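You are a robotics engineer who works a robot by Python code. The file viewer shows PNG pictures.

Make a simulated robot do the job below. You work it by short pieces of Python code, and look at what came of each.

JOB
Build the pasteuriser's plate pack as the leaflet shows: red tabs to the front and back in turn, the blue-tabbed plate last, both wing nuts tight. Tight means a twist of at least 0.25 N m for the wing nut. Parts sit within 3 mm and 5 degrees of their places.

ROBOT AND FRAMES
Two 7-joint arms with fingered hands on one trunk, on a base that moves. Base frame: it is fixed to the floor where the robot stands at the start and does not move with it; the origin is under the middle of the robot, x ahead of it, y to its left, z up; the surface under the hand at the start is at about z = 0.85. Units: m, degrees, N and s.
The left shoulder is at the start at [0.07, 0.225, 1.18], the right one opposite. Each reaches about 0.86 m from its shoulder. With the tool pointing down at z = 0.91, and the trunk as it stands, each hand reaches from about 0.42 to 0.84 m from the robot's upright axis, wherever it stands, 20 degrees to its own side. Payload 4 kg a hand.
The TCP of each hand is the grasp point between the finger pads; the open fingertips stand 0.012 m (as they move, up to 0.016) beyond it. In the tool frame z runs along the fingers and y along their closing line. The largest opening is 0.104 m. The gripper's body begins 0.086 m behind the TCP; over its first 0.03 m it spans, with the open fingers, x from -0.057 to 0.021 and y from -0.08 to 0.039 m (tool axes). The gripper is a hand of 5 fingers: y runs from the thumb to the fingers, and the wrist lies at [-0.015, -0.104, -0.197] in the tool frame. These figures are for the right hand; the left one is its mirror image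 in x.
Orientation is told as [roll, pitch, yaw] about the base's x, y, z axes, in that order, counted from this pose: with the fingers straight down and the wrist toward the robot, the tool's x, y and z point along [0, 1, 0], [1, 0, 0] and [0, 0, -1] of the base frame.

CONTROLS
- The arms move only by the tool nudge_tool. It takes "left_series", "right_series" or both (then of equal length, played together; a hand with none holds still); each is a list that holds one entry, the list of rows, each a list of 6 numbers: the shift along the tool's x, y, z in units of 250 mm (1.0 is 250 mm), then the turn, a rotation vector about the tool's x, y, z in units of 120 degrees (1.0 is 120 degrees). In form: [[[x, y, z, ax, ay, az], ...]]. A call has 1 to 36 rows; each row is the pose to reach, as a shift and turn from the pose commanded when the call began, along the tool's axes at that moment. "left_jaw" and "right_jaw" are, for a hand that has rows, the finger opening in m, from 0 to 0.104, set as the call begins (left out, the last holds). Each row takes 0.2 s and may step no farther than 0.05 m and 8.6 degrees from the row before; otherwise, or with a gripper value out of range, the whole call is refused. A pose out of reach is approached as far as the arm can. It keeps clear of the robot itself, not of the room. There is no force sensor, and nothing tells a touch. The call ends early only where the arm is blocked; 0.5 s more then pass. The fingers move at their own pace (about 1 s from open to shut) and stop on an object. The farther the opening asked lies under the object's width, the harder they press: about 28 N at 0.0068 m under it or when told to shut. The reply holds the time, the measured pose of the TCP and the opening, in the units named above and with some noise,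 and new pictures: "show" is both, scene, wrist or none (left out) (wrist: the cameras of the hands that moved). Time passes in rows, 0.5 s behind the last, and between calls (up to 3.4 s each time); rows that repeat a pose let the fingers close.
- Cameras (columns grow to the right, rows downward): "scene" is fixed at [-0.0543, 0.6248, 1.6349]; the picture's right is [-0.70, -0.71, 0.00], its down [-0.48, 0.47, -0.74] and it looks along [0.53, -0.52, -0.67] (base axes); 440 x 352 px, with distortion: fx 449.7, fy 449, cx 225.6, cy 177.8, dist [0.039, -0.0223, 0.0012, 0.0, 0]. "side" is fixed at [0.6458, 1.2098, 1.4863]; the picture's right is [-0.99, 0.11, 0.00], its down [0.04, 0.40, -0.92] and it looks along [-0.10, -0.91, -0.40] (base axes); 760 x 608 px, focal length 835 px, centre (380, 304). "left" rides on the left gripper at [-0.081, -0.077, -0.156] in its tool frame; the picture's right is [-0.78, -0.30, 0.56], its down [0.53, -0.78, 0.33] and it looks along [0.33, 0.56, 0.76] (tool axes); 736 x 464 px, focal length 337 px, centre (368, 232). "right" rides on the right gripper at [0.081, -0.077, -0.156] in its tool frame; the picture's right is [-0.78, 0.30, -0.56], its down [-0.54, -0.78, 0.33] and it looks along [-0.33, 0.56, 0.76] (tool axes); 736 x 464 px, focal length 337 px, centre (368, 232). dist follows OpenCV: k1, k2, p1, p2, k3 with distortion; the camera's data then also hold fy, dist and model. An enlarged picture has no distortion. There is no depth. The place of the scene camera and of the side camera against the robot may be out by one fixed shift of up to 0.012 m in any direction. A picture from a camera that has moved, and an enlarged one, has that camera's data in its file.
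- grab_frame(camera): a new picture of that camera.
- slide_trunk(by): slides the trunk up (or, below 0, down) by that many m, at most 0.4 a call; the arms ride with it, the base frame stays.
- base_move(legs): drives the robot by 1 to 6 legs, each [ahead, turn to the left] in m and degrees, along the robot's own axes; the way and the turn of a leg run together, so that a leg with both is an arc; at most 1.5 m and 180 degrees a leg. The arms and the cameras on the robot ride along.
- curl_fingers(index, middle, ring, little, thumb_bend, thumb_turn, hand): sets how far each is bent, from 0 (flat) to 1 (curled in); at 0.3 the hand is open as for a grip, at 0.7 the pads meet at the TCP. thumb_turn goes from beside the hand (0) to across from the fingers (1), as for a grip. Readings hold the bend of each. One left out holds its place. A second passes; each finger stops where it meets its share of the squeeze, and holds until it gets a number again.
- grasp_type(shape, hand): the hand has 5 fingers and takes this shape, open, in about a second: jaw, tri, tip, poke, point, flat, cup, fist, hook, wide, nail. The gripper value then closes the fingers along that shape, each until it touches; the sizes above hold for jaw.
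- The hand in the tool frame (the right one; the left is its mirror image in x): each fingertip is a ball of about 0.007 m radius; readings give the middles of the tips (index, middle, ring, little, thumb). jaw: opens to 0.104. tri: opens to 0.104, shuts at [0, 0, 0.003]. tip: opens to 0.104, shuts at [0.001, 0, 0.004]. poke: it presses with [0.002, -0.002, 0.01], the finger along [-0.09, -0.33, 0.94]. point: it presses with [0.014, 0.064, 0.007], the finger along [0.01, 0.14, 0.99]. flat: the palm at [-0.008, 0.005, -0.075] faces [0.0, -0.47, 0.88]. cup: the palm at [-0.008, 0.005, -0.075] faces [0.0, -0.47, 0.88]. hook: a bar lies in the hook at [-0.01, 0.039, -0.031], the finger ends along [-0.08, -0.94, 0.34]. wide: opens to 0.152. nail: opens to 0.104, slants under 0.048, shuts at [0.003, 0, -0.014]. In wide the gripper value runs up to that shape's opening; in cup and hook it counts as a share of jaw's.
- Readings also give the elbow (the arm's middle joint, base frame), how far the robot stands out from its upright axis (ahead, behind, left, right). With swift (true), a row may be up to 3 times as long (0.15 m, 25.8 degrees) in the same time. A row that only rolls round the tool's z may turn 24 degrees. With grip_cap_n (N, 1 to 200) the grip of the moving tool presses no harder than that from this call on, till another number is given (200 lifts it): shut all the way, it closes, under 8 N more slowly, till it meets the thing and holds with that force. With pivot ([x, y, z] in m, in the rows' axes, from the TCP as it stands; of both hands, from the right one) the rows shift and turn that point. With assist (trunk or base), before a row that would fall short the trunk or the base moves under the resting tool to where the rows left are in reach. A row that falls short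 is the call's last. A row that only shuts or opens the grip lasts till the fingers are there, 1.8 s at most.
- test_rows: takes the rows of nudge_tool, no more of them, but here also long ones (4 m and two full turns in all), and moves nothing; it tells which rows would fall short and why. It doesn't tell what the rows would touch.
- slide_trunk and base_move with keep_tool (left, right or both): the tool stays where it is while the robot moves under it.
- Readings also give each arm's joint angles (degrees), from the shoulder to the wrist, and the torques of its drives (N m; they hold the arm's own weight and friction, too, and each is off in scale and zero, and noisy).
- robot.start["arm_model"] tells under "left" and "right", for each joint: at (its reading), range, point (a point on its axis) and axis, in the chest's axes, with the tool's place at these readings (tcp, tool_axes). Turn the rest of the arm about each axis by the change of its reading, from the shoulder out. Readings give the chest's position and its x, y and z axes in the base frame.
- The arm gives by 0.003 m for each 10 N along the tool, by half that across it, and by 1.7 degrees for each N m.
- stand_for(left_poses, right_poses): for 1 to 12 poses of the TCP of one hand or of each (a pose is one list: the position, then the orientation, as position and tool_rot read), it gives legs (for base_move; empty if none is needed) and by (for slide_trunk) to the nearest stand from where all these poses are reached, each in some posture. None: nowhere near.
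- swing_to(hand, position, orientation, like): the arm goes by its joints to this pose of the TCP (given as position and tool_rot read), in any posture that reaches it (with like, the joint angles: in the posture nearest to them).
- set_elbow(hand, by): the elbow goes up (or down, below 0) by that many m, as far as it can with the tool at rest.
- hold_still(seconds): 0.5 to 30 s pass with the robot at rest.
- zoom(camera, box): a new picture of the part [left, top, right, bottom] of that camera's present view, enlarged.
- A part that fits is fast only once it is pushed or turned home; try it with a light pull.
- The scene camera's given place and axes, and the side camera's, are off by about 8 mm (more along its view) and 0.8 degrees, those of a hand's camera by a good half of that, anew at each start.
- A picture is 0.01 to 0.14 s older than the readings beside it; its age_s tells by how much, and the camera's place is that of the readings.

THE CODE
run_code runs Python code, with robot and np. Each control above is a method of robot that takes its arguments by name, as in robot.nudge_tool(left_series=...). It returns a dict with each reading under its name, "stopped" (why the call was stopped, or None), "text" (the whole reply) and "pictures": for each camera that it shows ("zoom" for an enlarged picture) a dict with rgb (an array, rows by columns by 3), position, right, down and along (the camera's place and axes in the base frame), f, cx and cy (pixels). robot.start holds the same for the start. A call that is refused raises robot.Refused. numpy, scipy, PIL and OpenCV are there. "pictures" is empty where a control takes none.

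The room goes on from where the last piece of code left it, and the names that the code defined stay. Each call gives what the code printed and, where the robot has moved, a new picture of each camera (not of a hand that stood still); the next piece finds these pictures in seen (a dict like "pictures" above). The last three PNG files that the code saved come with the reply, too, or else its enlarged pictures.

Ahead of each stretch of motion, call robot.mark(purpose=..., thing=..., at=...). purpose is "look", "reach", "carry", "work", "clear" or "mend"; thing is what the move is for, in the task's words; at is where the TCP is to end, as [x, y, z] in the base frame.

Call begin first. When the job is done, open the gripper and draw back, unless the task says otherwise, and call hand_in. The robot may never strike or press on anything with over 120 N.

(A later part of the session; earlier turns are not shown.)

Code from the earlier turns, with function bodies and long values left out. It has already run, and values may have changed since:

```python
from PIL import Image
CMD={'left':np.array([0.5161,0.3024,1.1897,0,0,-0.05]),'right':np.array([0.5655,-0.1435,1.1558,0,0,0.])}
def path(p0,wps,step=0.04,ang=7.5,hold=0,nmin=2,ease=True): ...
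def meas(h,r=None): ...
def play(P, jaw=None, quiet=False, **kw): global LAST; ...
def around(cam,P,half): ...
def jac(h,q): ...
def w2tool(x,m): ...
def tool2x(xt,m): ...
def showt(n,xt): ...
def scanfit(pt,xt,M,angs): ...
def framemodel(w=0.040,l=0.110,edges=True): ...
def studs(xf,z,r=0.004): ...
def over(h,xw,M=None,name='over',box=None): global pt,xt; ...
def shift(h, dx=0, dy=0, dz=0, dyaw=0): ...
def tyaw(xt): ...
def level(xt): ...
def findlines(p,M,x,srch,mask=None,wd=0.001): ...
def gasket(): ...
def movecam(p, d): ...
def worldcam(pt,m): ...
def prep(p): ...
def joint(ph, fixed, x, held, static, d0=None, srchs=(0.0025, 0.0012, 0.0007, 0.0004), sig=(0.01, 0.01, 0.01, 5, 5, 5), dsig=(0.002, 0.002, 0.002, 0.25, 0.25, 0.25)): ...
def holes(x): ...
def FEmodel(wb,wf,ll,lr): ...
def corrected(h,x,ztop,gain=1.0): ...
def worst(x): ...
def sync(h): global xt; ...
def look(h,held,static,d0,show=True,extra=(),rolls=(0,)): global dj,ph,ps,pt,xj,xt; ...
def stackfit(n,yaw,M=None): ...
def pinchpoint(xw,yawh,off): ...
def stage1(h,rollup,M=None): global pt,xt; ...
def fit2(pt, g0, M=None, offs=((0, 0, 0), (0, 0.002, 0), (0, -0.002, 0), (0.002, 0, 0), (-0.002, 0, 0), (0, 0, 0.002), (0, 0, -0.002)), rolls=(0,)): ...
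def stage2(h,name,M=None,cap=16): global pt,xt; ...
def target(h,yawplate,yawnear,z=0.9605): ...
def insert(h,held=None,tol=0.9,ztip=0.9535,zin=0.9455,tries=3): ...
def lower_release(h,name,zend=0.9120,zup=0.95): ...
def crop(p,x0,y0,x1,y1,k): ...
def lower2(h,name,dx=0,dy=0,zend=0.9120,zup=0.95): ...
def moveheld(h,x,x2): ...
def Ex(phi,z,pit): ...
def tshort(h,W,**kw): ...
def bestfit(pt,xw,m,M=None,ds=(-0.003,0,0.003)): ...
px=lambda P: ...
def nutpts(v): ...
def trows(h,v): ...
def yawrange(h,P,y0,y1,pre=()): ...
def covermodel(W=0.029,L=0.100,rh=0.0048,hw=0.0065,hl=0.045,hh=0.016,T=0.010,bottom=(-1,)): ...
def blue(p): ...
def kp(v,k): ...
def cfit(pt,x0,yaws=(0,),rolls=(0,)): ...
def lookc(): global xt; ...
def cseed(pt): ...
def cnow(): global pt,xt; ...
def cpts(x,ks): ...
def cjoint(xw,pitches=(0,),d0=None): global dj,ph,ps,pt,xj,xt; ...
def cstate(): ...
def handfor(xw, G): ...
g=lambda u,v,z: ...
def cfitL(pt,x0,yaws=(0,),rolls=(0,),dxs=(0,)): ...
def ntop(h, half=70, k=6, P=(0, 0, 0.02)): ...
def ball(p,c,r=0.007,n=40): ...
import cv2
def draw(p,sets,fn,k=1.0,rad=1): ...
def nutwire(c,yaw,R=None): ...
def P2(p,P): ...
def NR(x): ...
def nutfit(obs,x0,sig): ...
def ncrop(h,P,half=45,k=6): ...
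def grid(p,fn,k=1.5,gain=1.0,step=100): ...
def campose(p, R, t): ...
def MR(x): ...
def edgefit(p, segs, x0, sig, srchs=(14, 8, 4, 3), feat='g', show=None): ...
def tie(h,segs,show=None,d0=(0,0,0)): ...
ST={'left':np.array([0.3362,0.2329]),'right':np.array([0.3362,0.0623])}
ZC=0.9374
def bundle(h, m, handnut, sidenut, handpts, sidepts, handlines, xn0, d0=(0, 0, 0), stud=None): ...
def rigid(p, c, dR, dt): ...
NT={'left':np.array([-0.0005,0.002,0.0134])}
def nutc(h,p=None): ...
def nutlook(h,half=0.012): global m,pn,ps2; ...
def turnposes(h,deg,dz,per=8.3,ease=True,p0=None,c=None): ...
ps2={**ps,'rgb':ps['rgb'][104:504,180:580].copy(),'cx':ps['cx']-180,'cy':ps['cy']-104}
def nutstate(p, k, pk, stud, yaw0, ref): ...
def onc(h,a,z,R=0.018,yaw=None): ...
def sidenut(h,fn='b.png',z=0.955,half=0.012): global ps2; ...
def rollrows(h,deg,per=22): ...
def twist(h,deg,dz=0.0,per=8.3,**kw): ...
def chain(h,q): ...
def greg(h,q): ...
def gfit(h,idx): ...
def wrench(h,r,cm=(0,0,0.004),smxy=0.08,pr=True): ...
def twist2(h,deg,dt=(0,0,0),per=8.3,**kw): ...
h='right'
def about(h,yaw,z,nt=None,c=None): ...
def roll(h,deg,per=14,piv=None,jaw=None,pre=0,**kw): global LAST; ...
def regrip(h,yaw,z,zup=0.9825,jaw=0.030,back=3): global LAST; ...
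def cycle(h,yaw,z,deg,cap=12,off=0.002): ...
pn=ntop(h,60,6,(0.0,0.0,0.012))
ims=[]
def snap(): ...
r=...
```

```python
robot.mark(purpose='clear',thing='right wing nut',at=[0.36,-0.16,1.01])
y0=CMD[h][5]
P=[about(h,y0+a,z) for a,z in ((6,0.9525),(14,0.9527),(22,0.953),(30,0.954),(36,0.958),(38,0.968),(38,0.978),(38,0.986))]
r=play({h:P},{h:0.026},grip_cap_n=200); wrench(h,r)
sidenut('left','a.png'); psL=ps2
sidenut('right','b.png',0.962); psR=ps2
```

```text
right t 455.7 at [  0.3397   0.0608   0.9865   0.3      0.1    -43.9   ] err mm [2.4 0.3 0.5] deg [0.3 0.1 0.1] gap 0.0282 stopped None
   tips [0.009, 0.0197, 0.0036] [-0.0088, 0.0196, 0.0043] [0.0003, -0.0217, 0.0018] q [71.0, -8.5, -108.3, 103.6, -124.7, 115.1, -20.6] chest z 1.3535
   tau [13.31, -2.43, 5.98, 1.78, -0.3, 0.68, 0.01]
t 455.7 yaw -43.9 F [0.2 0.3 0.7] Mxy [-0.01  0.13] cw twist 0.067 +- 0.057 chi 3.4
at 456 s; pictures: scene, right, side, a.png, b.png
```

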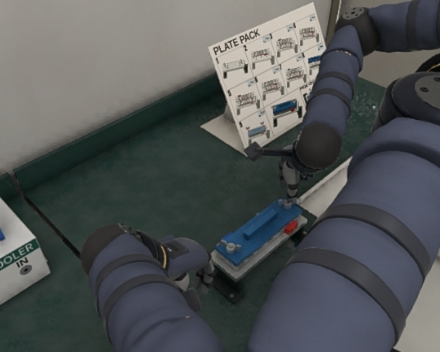

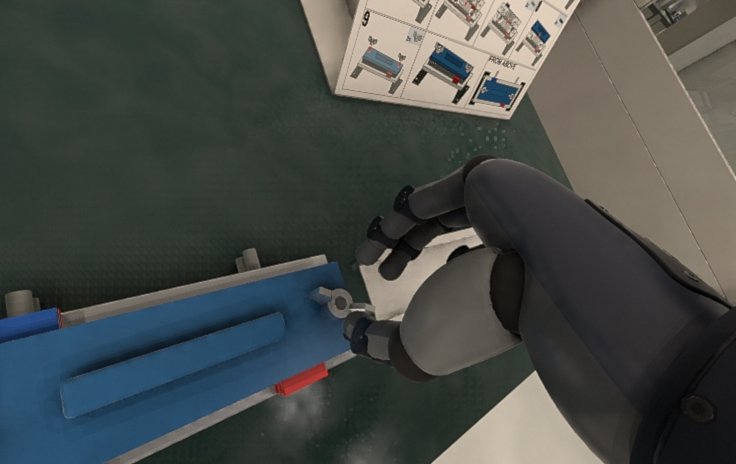

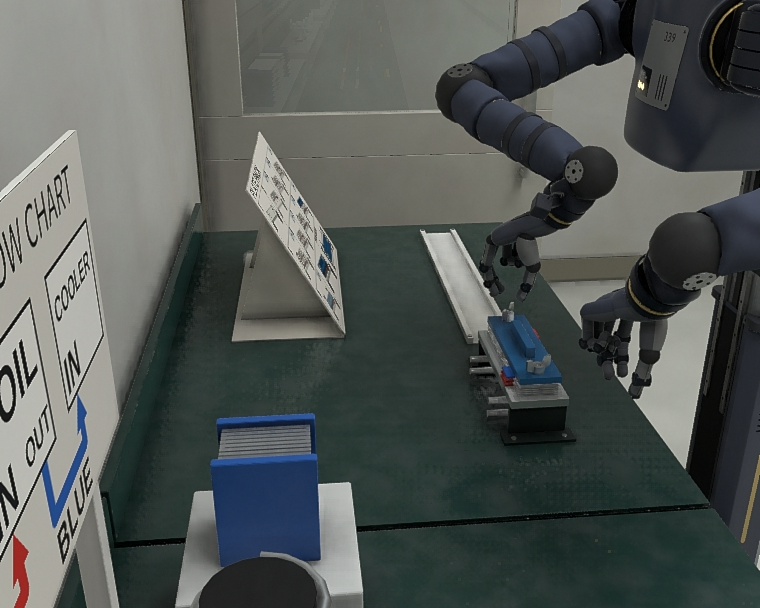

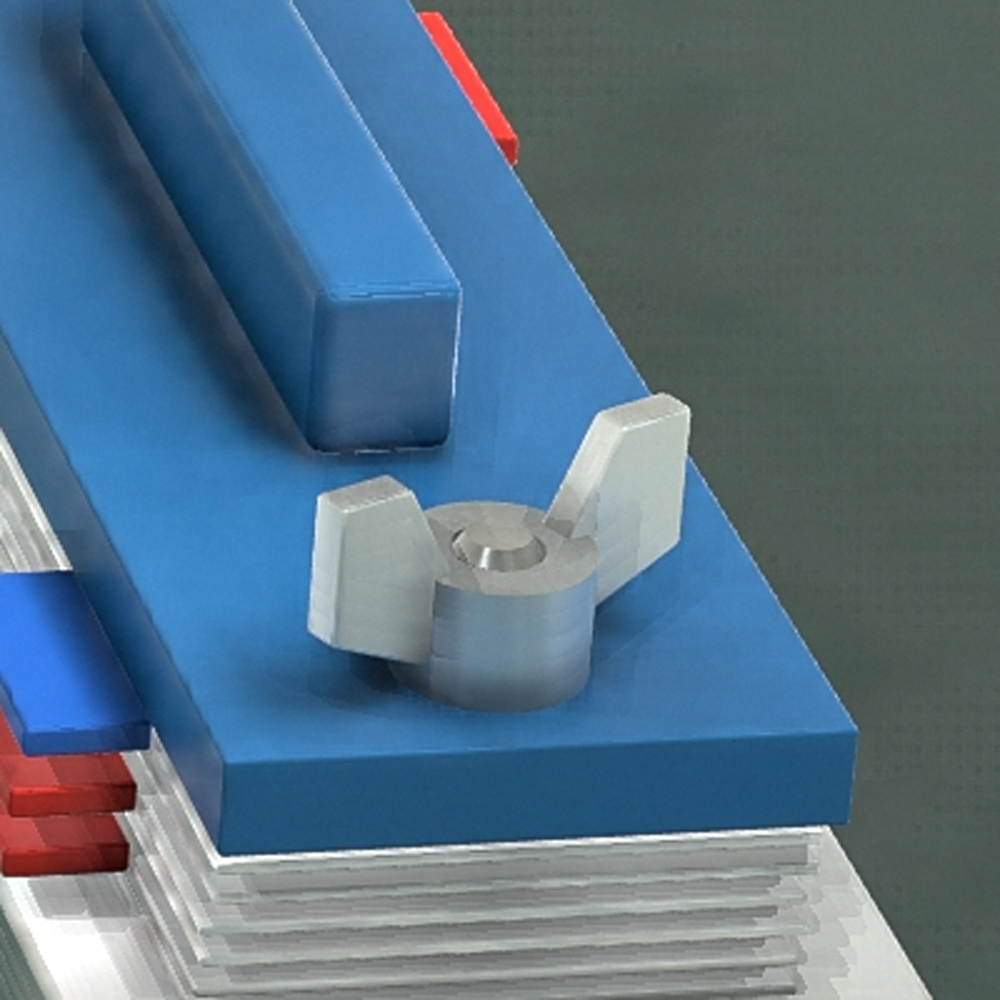

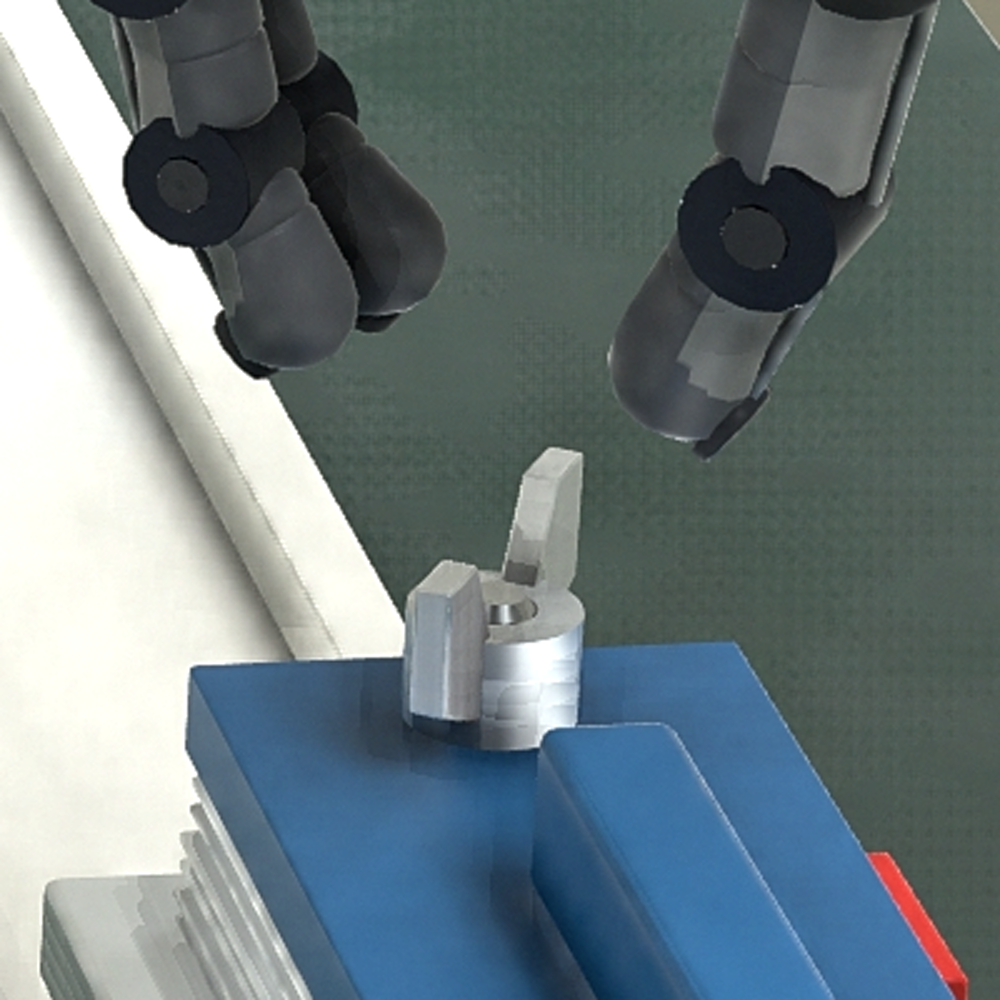

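```python
pkr={'o++':(448,598),'o+-':(416,594),'b++':(446,720),'b+-':(412,714),'o-+':(582,453),'o--':(549,448),'i-+':(560,477),'i--':(526,474)}
REFR=[([0.3352+0.029,0.0476,ZC],(191,667)),([0.3352-0.029,0.0476,ZC],(736,642))]
zr=nutstate(psR,2.5,pkr,'right',57,REFR)
robot.mark(purpose='reach',thing='left wing nut',at=[0.3376,0.2315,0.951])
h='left'; yw=-87
e=about('left',yw,0.9528,nt=NT['left']+[0,0.002,0])
WL=[[0.325,0.265,0.995,0,0,yw],[e[0],e[1],0.98,0,0,yw],e]
WR=[[0.35,0.0,1.01,0,0,-25],[0.38,-0.20,1.03,0,0,20]]
print(tshort('right',WR),'|',tshort('left',WL)[:200])
PL=list(path(CMD['left'],WL[:2],step=0.018))+[np.r_[e[:2],z,e[3:]] for z in (0.971,0.962,0.956,0.9528)]
PR=list(path(CMD['right'],WR,step=0.03,ang=7.5)); n=max(len(PL),len(PR)); print(len(PL),len(PR))
PL=[CMD['left'].copy()]*(n-len(PL))+PL; PR=PR+[PR[-1]]*(n-len(PR))
r=play({'left':PL,'right':PR},{'left':0.024}); w=wrench(h,r)
nutlook('left')
```

```text
gap mm -0.1 yaw 56.7 dx 0.02 rms 0.92 off [ 1.1 -1.7]
every row is in reach | every row is in reach
15 12
left t 459.0 at [  0.3365   0.2348   0.9511  -0.3      0.     -86.9   ] err mm [-1.3  1.  -1.7] deg [-0.3  0.   0.1] gap 0.0232 stopped None
   tips [-0.0083, 0.0188, 0.0044] [0.0091, 0.0189, 0.0043] [0.0013, -0.0205, 0.0027] q [82.1, 72.2, -123.5, 117.9, 106.4, -30.1, -64.0] chest z 1.3568
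   tau [7.62, -0.35, 4.72, 1.65, 0.11, 0.38, 0.0]
right t 459.0 at [ 0.3812 -0.1998  1.0301  0.1    -0.1    19.9   ] err mm [1.2 0.2 0.1] deg [ 0.1 -0.1 -0.1] gap 0.0282 stopped None
   tips [0.009, 0.0197, 0.0036] [-0.0088, 0.0196, 0.0043] [0.0003, -0.0217, 0.0018] q [91.0, 68.3, -124.6, 140.7, -156.0, 54.0, -103.2] chest z 1.3568
   tau [9.2, -0.51, 4.61, 2.93, -0.72, -0.19, 0.06]
t 459.0 yaw -86.9 F [ 0.2 -1.2 -0.3] Mxy [-0.  0.] cw twist 0.009 +- 0.073 chi 1.0
at 459 s; pictures: scene, right, left, side, a.png, b.png
```

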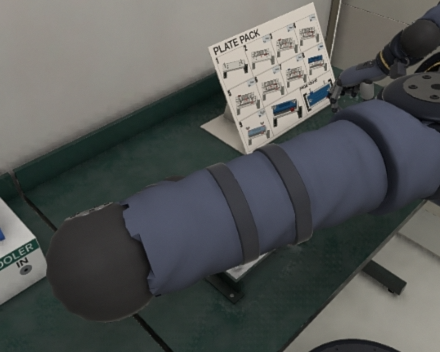

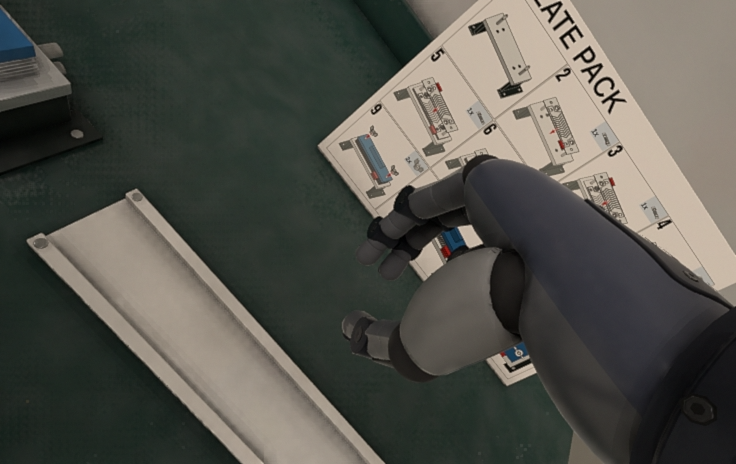

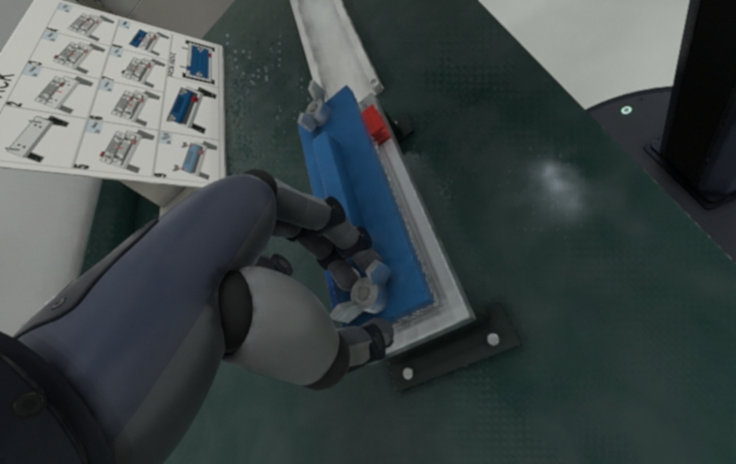

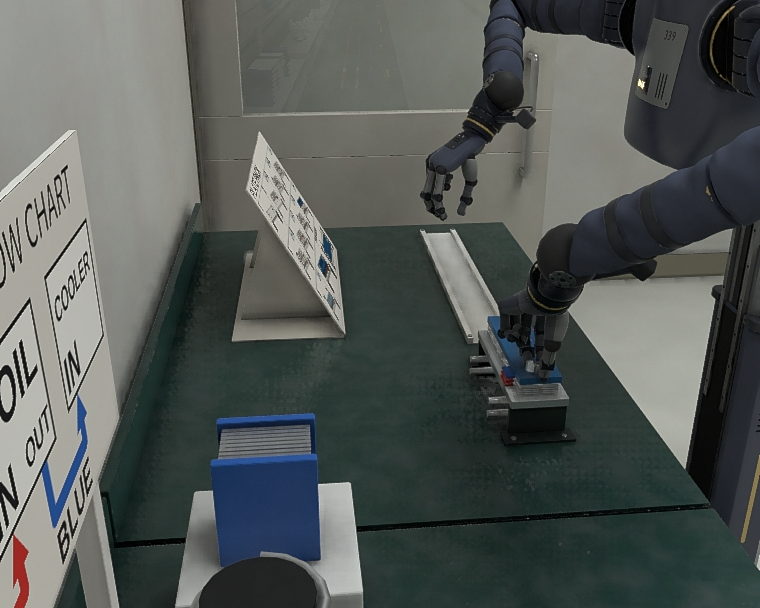

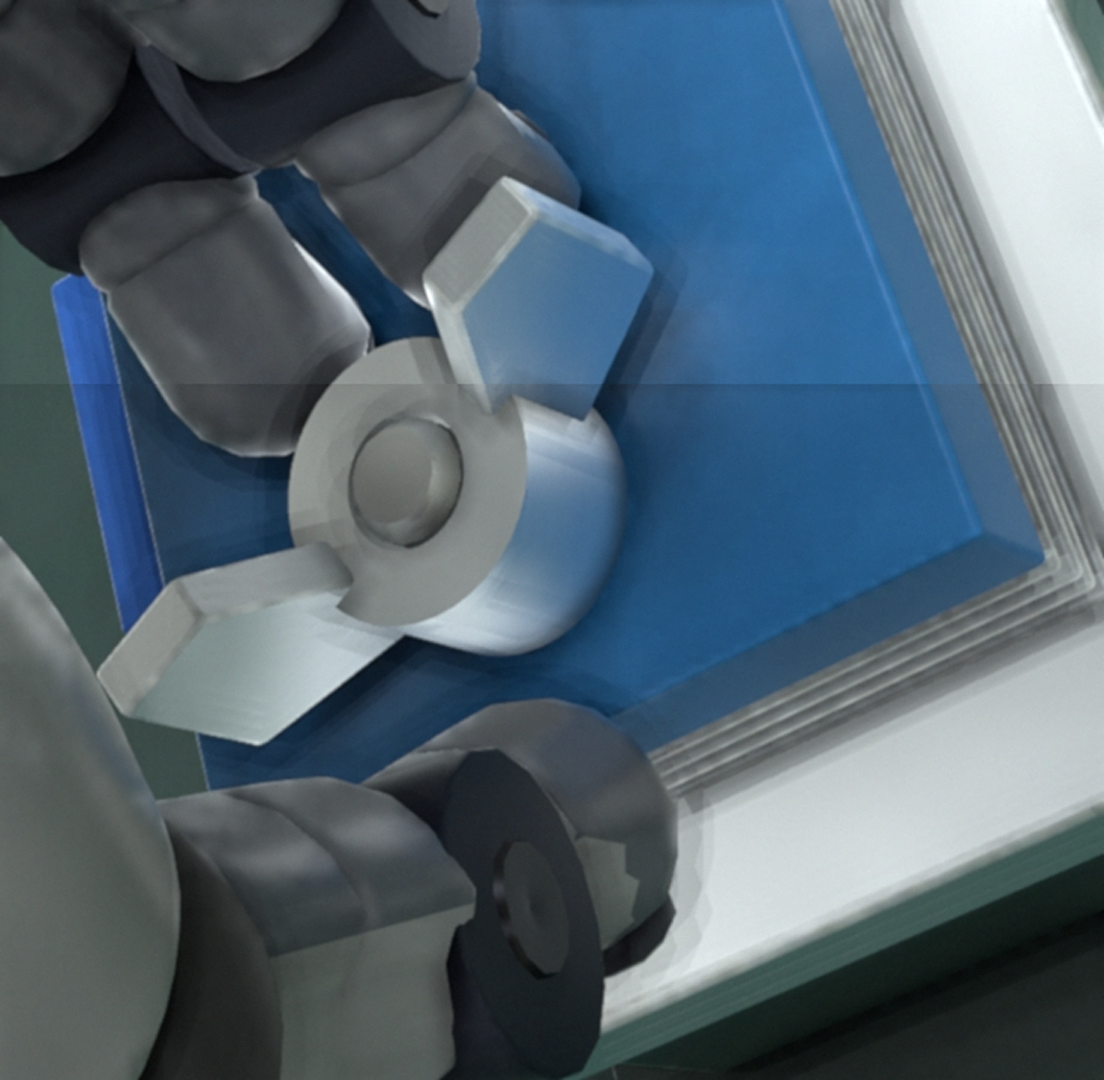

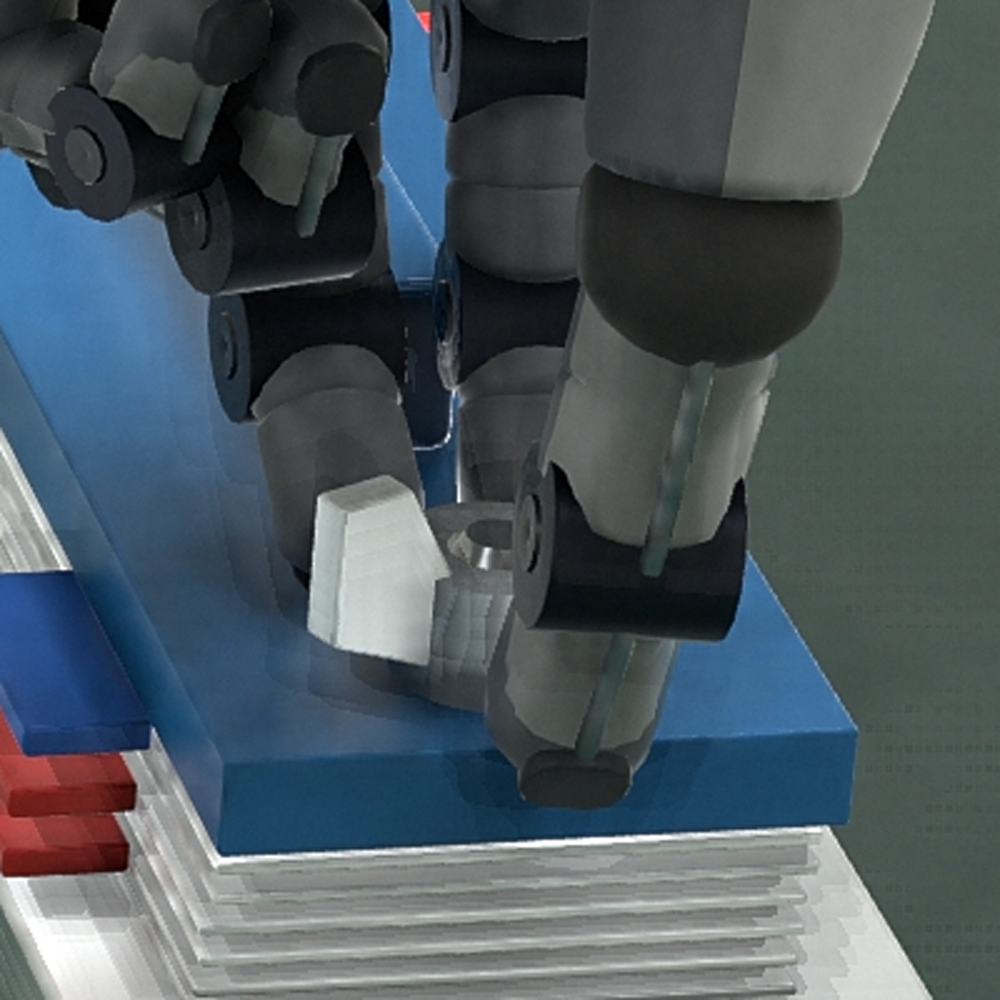

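```python
robot.mark(purpose='work',thing='left wing nut',at=[0.3376,0.2315,0.951])
p=about('left',yw,0.9522); p[:2]+=[0.0003,-0.0003]
r=play({h:[(CMD[h]+p)/2,p]},{h:0.0},grip_cap_n=21,quiet=True); wrench(h,r)
ims=[]
for i,d in enumerate((-41,-24,-20)):
    r,w=twist2(h,d); snap()
    if -w[5]>0.42 or np.linalg.norm(w[:3])>16: break
Image.fromarray(np.hstack(ims)).save('c.png')
sidenut('left','b.png')
```

```text
t 459.8 yaw -86.9 F [-0.9 -1.2 -3.2] Mxy [-0. -0.] cw twist 0.09 +- 0.073 chi 0.7
lag 0.4 err [ 3.6 -0.1  0.3] tips [[-10.6, 8.5, 3.5], [10.2, 1.4, -0.7], [-1.3, -6.9, 2.4]] None
t 461.7 yaw -127.6 F [-8.3  2.1 -1.6] Mxy [ 0.03 -0.  ] cw twist 0.147 +- 0.067 chi 1.6
lag 0.8 err [ 3.  -2.3 -0.8] tips [[-10.6, 8.5, 3.5], [9.6, -0.2, -0.6], [-2.9, -8.3, 3.1]] None
t 462.9 yaw -151.2 F [-6.9  4.8 -4.3] Mxy [0.02 0.  ] cw twist 0.081 +- 0.066 chi 0.7
lag 0.6 err [ 1.9 -3.1 -0.7] tips [[-11.0, 10.2, 4.7], [9.9, -2.1, -1.3], [-4.6, -7.3, 2.9]] None
t 464.1 yaw -171.4 F [-4.  10.6 -0.3] Mxy [0.01 0.  ] cw twist 0.186 +- 0.066 chi 1.0
at 464 s; pictures: scene, left, side, c.png, b.png
```

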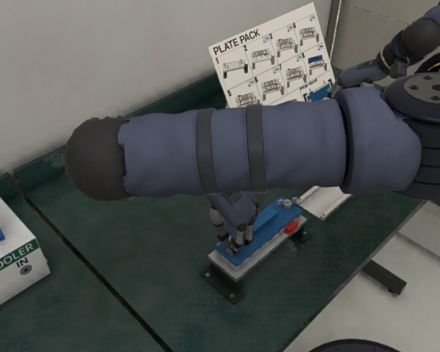

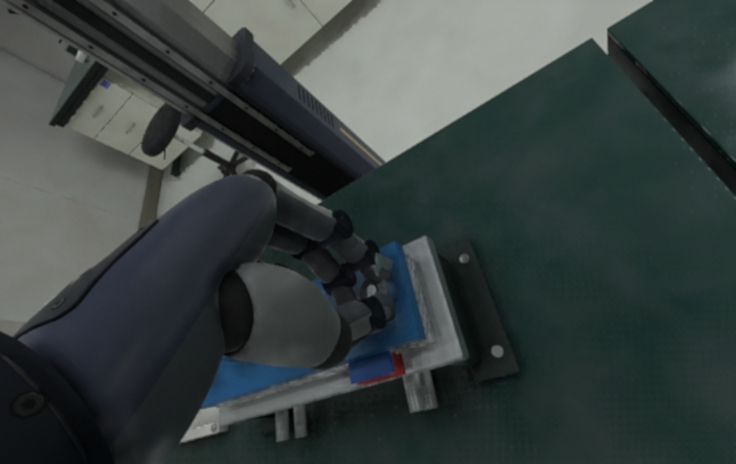

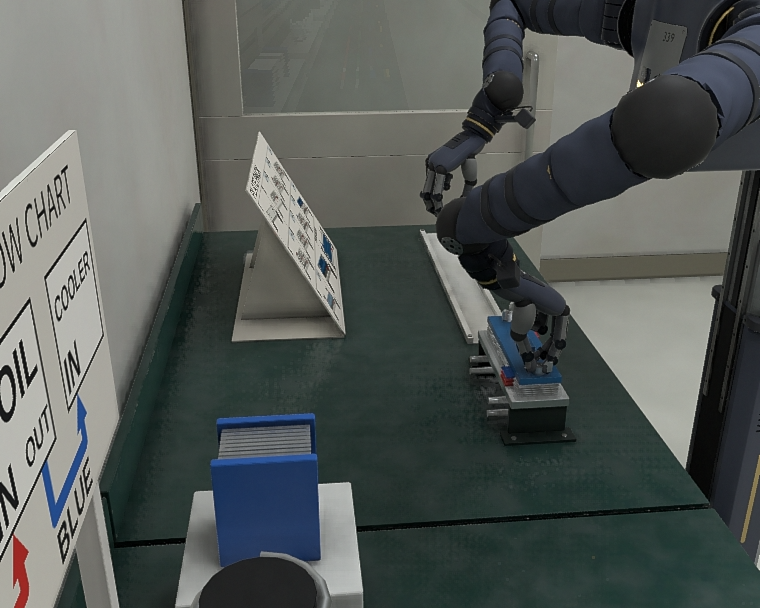

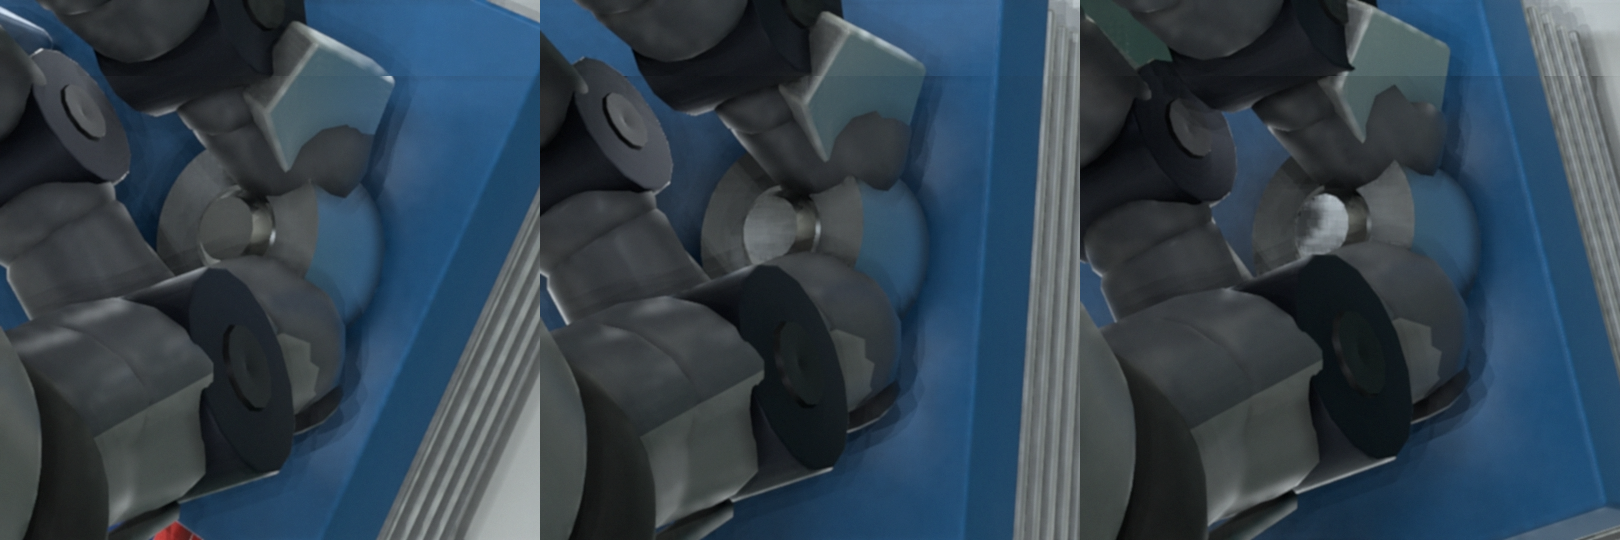

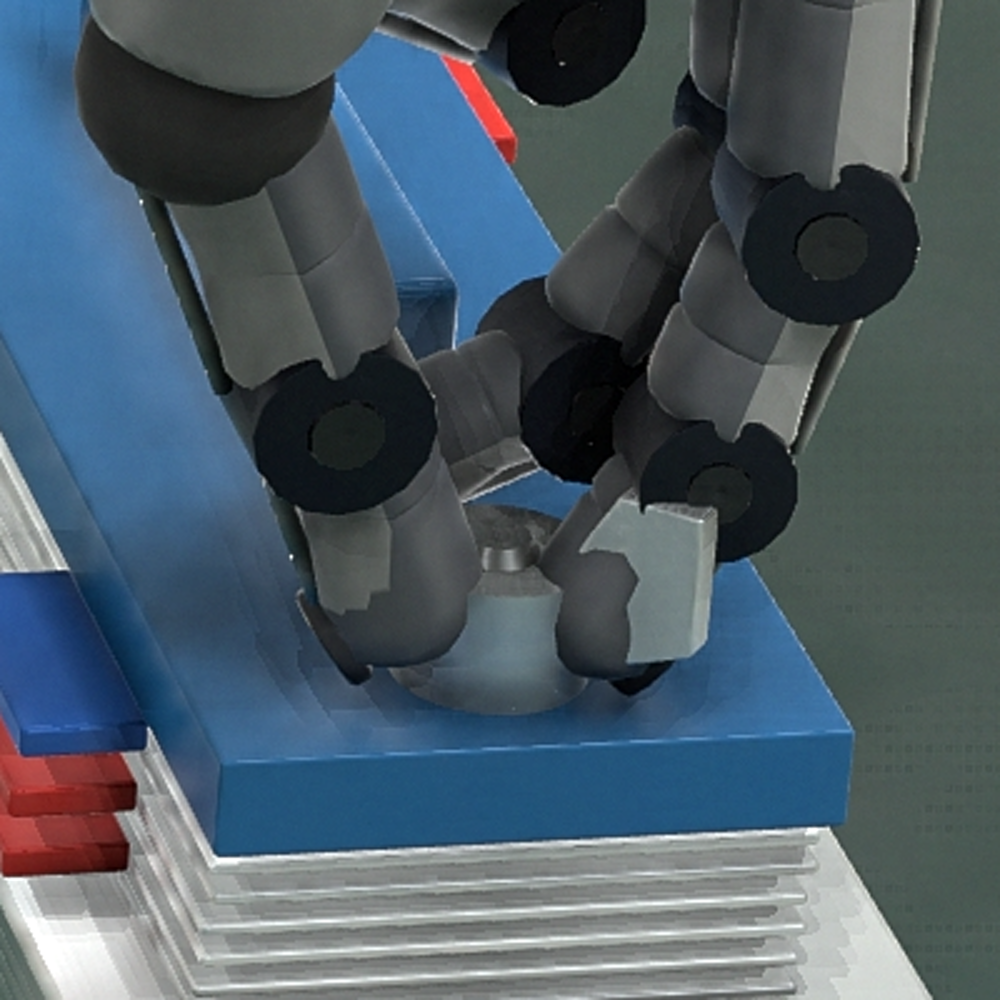

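```python
robot.mark(purpose='mend',thing='left wing nut',at=[0.3376,0.2315,0.985])
y0=CMD[h][5]
P=[about(h,y0+a,z) for a,z in ((4,0.9525),(9,0.9527),(13,0.953),(14,0.956),(14,0.964),(14,0.976),(14,0.988))]
r=play({h:P},{h:0.03},grip_cap_n=200); wrench(h,r)
sidenut('left','b.png'); psL=ps2
pn=ntop('left',60,6,(0.0,0.0,0.035)); grid(pn,'a.png',1.3,1.4)
```

```text
left t 466.0 at [   0.3376    0.2329    0.9873   -0.1      -0.1    -157.9   ] err mm [-0.4  1.6 -0.7] deg [-0.1 -0.1  0.1] gap 0.0296 stopped None
   tips [-0.0097, 0.023, 0.0042] [0.0078, 0.0225, 0.0042] [0.0003, -0.0225, 0.0037] q [84.9, 53.4, -116.2, 107.6, 115.0, -73.9, -114.5] chest z 1.3598
   tau [12.16, -0.43, 5.24, 1.0, 0.46, -0.44, 0.06]
t 466.0 yaw -157.9 F [0.1 0.2 1.8] Mxy [-0.   -0.01] cw twist -0.045 +- 0.067 chi 1.2
at 466 s; pictures: scene, left, side, b.png, a.png
```

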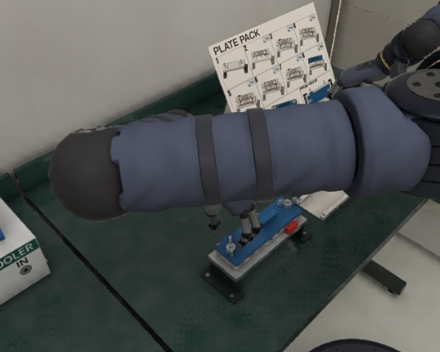

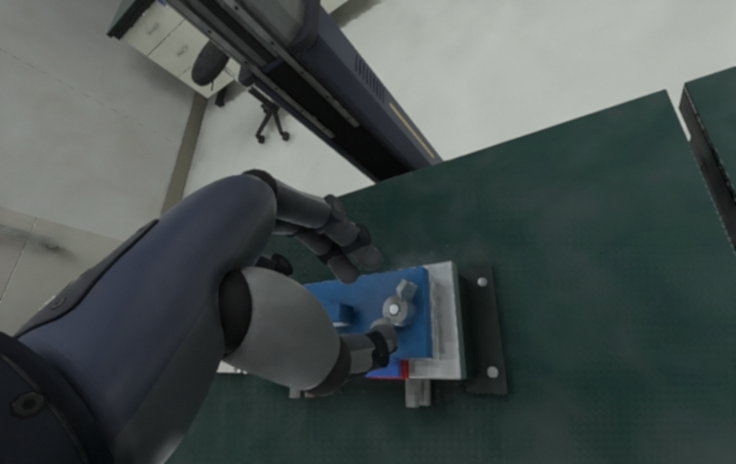

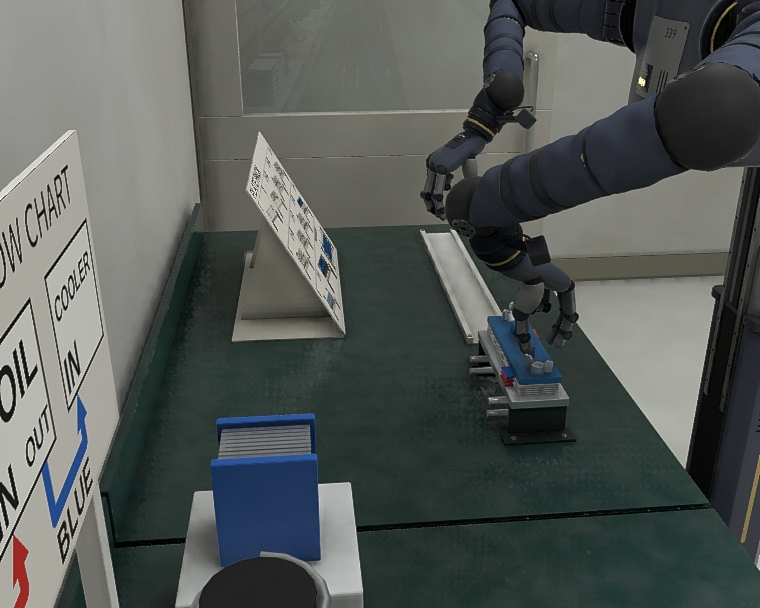

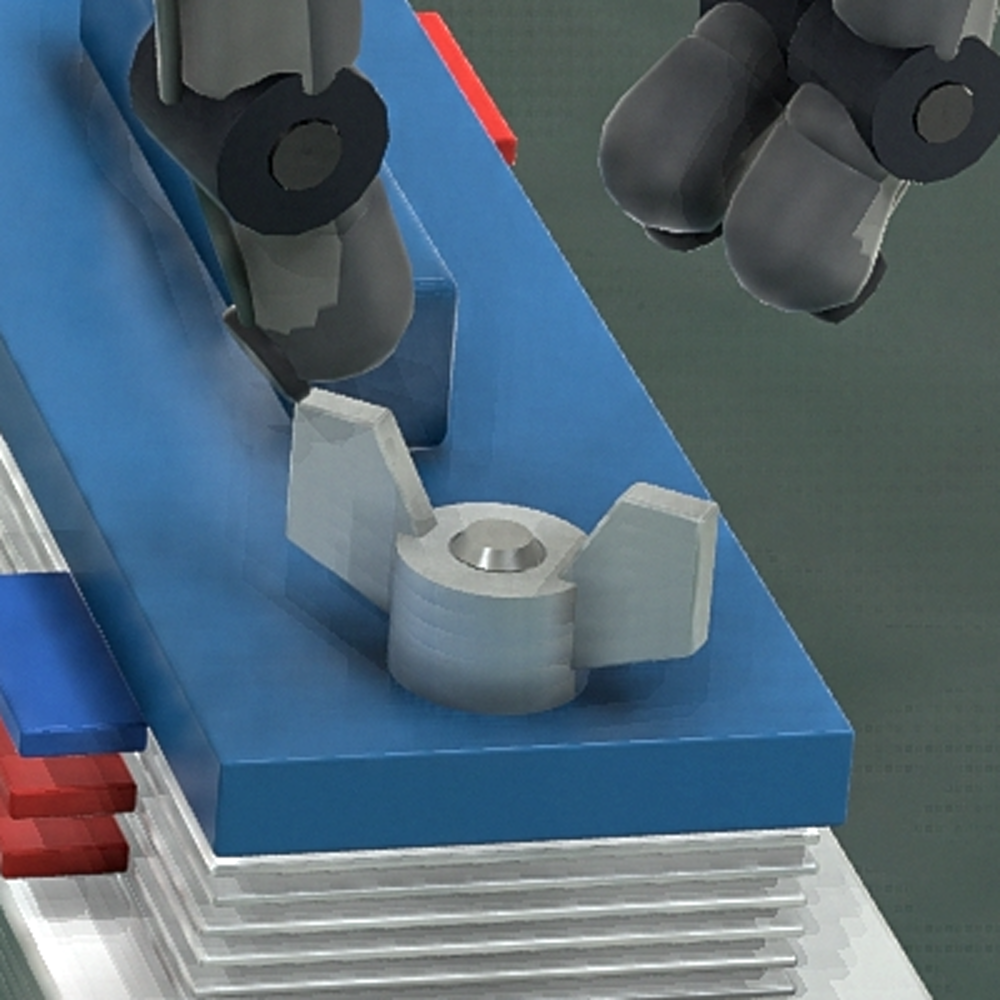

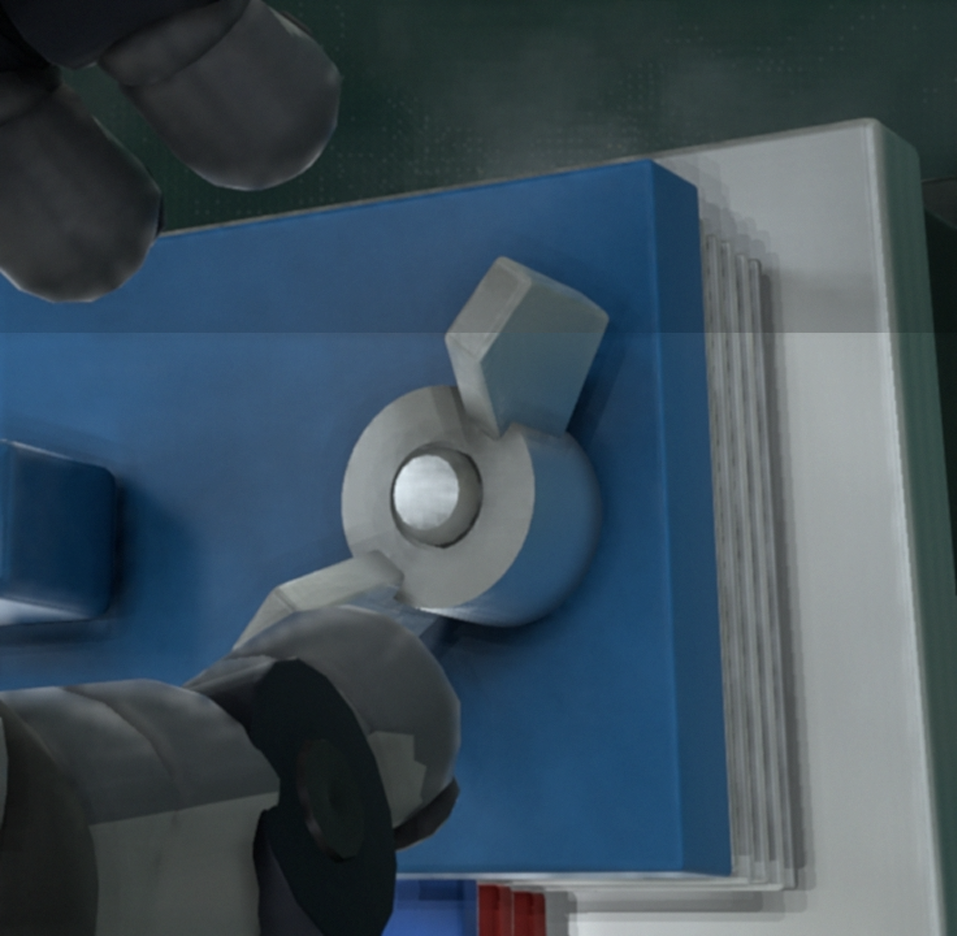

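```python
pk={'o++':(296,405),'o+-':(315,387),'i++':(372,424),'i+-':(391,408),'b++':(287,537),'o-+':(702,519),'o--':(719,502),'i-+':(618,497),'i--':(637,482),'b-+':(692,655),'b--':(708,641),'c':(497,548)}
REFL2=[([0.3356+0.029,0.2476,ZC],(219,765)),([0.3356-0.029,0.2476,ZC],(852,729))]
zl=nutstate(psL,2.5,pk,'left',-43,REFL2)
robot.mark(purpose='reach',thing='left wing nut',at=[0.3376,0.2315,0.9575])
r=robot.grasp_type(shape='tip',hand='left'); LAST=r
NT['left']=np.array([0,0,0.004])
P=[about(h,-160,z) for z in (0.988,0.988,0.987,0.985,0.980,0.972,0.965,0.961,0.959)]
r=play({h:P},{h:0.018}); wrench(h,r)
print(r['left_fingertips'])
nutlook('left')
```

```text
gap mm 0.17 yaw -40.6 dx -0.19 rms 0.82 off [-0.5 -1.6]
left t 469.2 at [   0.3366    0.233     0.9578   -0.1      -0.1    -160.    ] err mm [-1.   1.5 -1.2] deg [-0.1 -0.1  0. ] gap 0.0189 stopped None
   tips [-0.0004, 0.017, 0.0045] [0.009, -0.0039, -0.0473] [0.0004, -0.017, 0.0035] q [83.5, 51.0, -118.5, 105.0, 114.2, -71.8, -117.6] chest z 1.3547
   tau [11.93, -0.37, 4.95, 0.71, 0.37, -0.4, 0.01]
t 469.2 yaw -160.0 F [ 0.2 -0.   0.6] Mxy [-0.01 -0.  ] cw twist -0.01 +- 0.067 chi 1.2
[[-0.0004, 0.017, 0.0045], [0.009, -0.0039, -0.0473], [0.0242, -0.007, -0.0551], [0.035, -0.0081, -0.0613], [0.0004, -0.017, 0.0035]]
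at 469 s; pictures: scene, left, side, a.png, b.png
```

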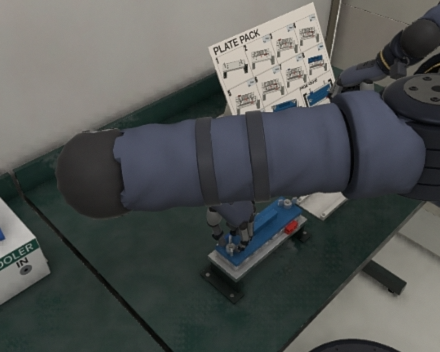

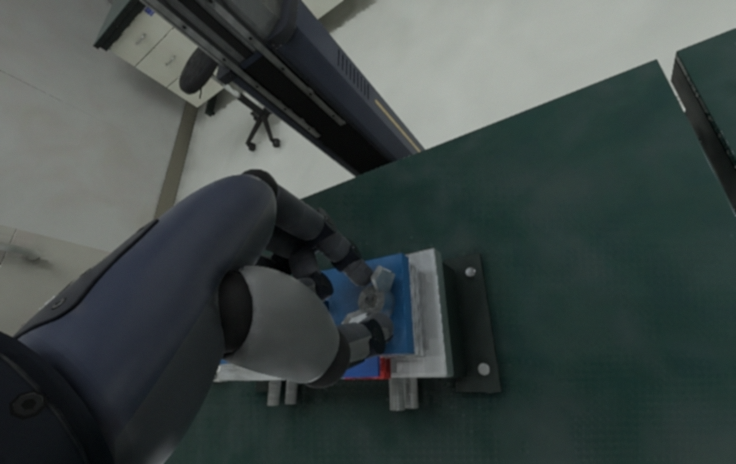

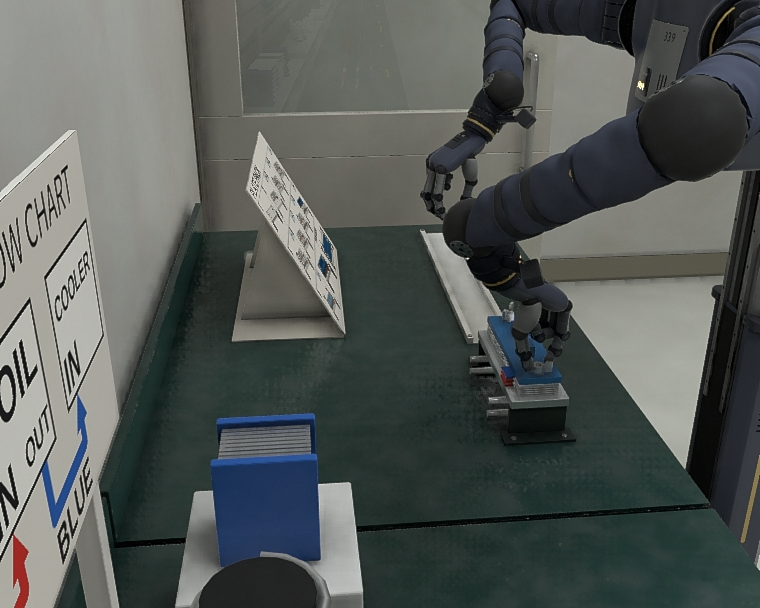

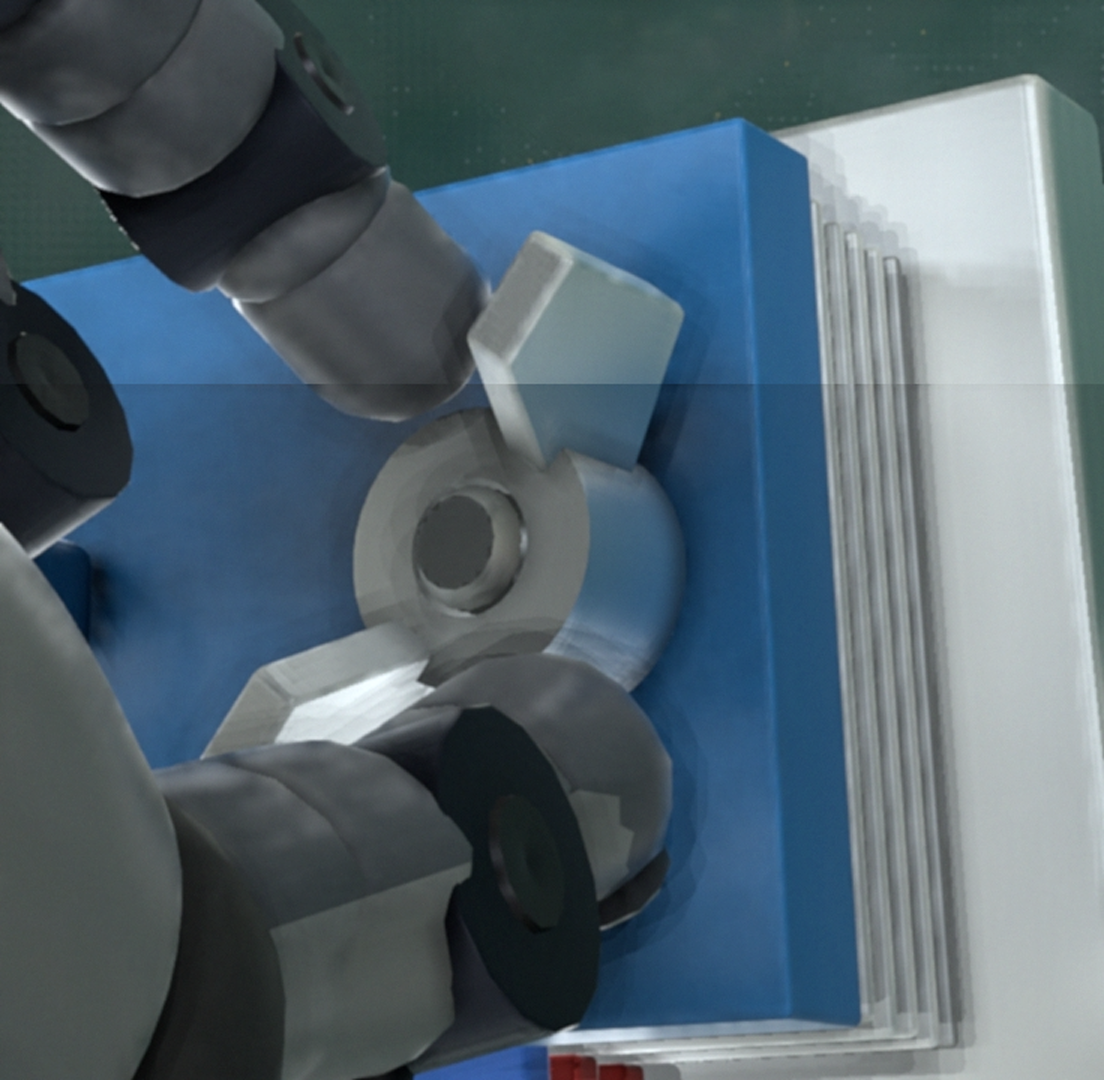

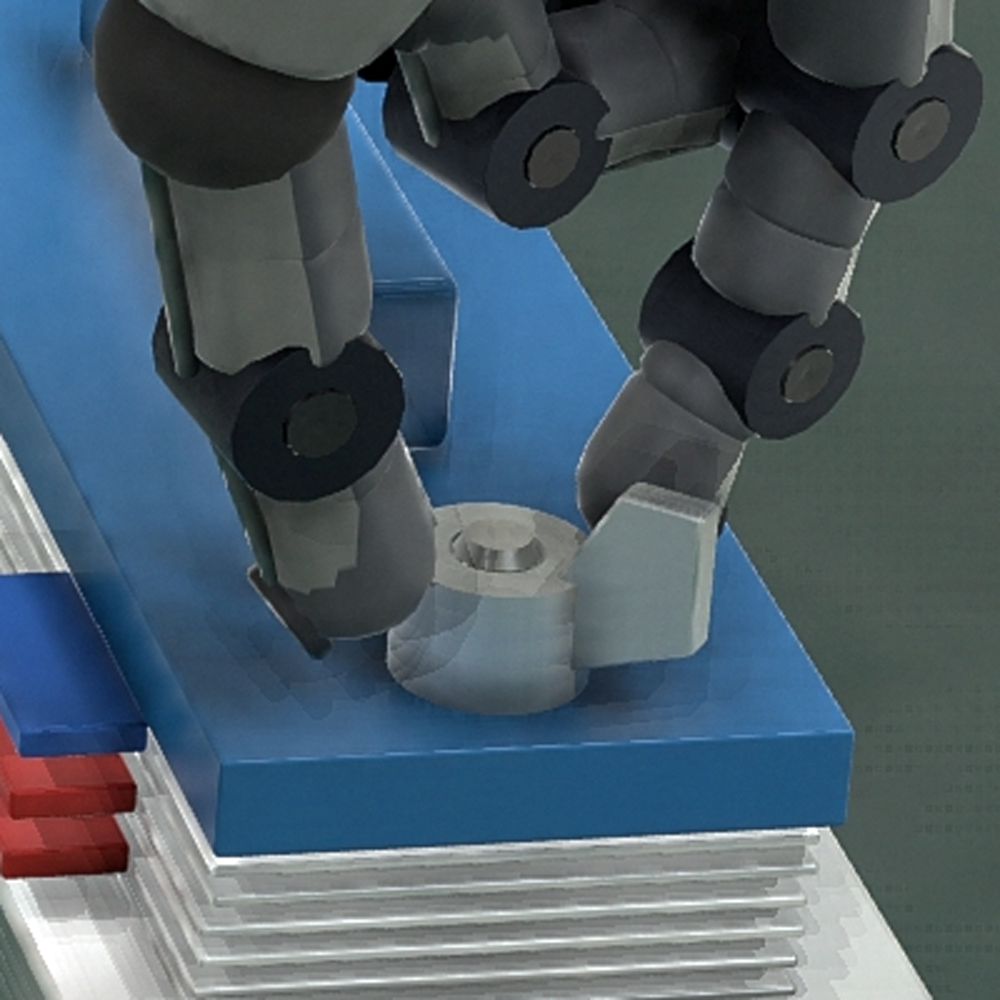

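```python
robot.mark(purpose='work',thing='left wing nut',at=[0.3376,0.2315,0.9575])
ims=[]; ims2=[]
def snap2():
    p_=ntop(h,45,6,(0,0,0.008)); ims.append(np.clip(p_['rgb'][:540,:540]*1.4,0,255).astype(np.uint8))
    ps=around('side',[*ST[h],0.955],0.012); ims2.append(cv2.resize(np.clip(ps['rgb'][184:454,245:515]*1.5,0,255).astype(np.uint8),(540,540),interpolation=cv2.INTER_CUBIC))
def showsnaps(): Image.fromarray(np.vstack([np.hstack(ims),np.hstack(ims2)])).save('c.png')
for i,d in enumerate((-44,-12,-12)):
    r,w=twist2(h,d,(0.0003,-0.0005,0) if i==0 else (0,0,0)); snap2()
    if -w[5]>0.42 or np.linalg.norm(w[:3])>16: break
showsnaps()
```

```text
lag 0.2 err [-1.4  0.6 -1.1] tips [[-0.1, 17.9, 4.9], [9.0, -3.9, -47.3], [-3.9, -18.7, 4.4]] None
t 471.1 yaw 156.2 F [0.9 3.4 0.6] Mxy [ 0.02 -0.01] cw twist 0.188 +- 0.067 chi 0.8
lag 1.1 err [-1.9 -3.3 -1.7] tips [[-0.2, 19.0, 3.7], [9.0, -3.9, -47.3], [-8.4, -17.0, 2.7]] None
t 472.0 yaw 145.1 F [ 3.6  7.8 -0.5] Mxy [ 0. -0.] cw twist 0.829 +- 0.067 chi 0.5
at 472 s; pictures: scene, left, side, c.png
```

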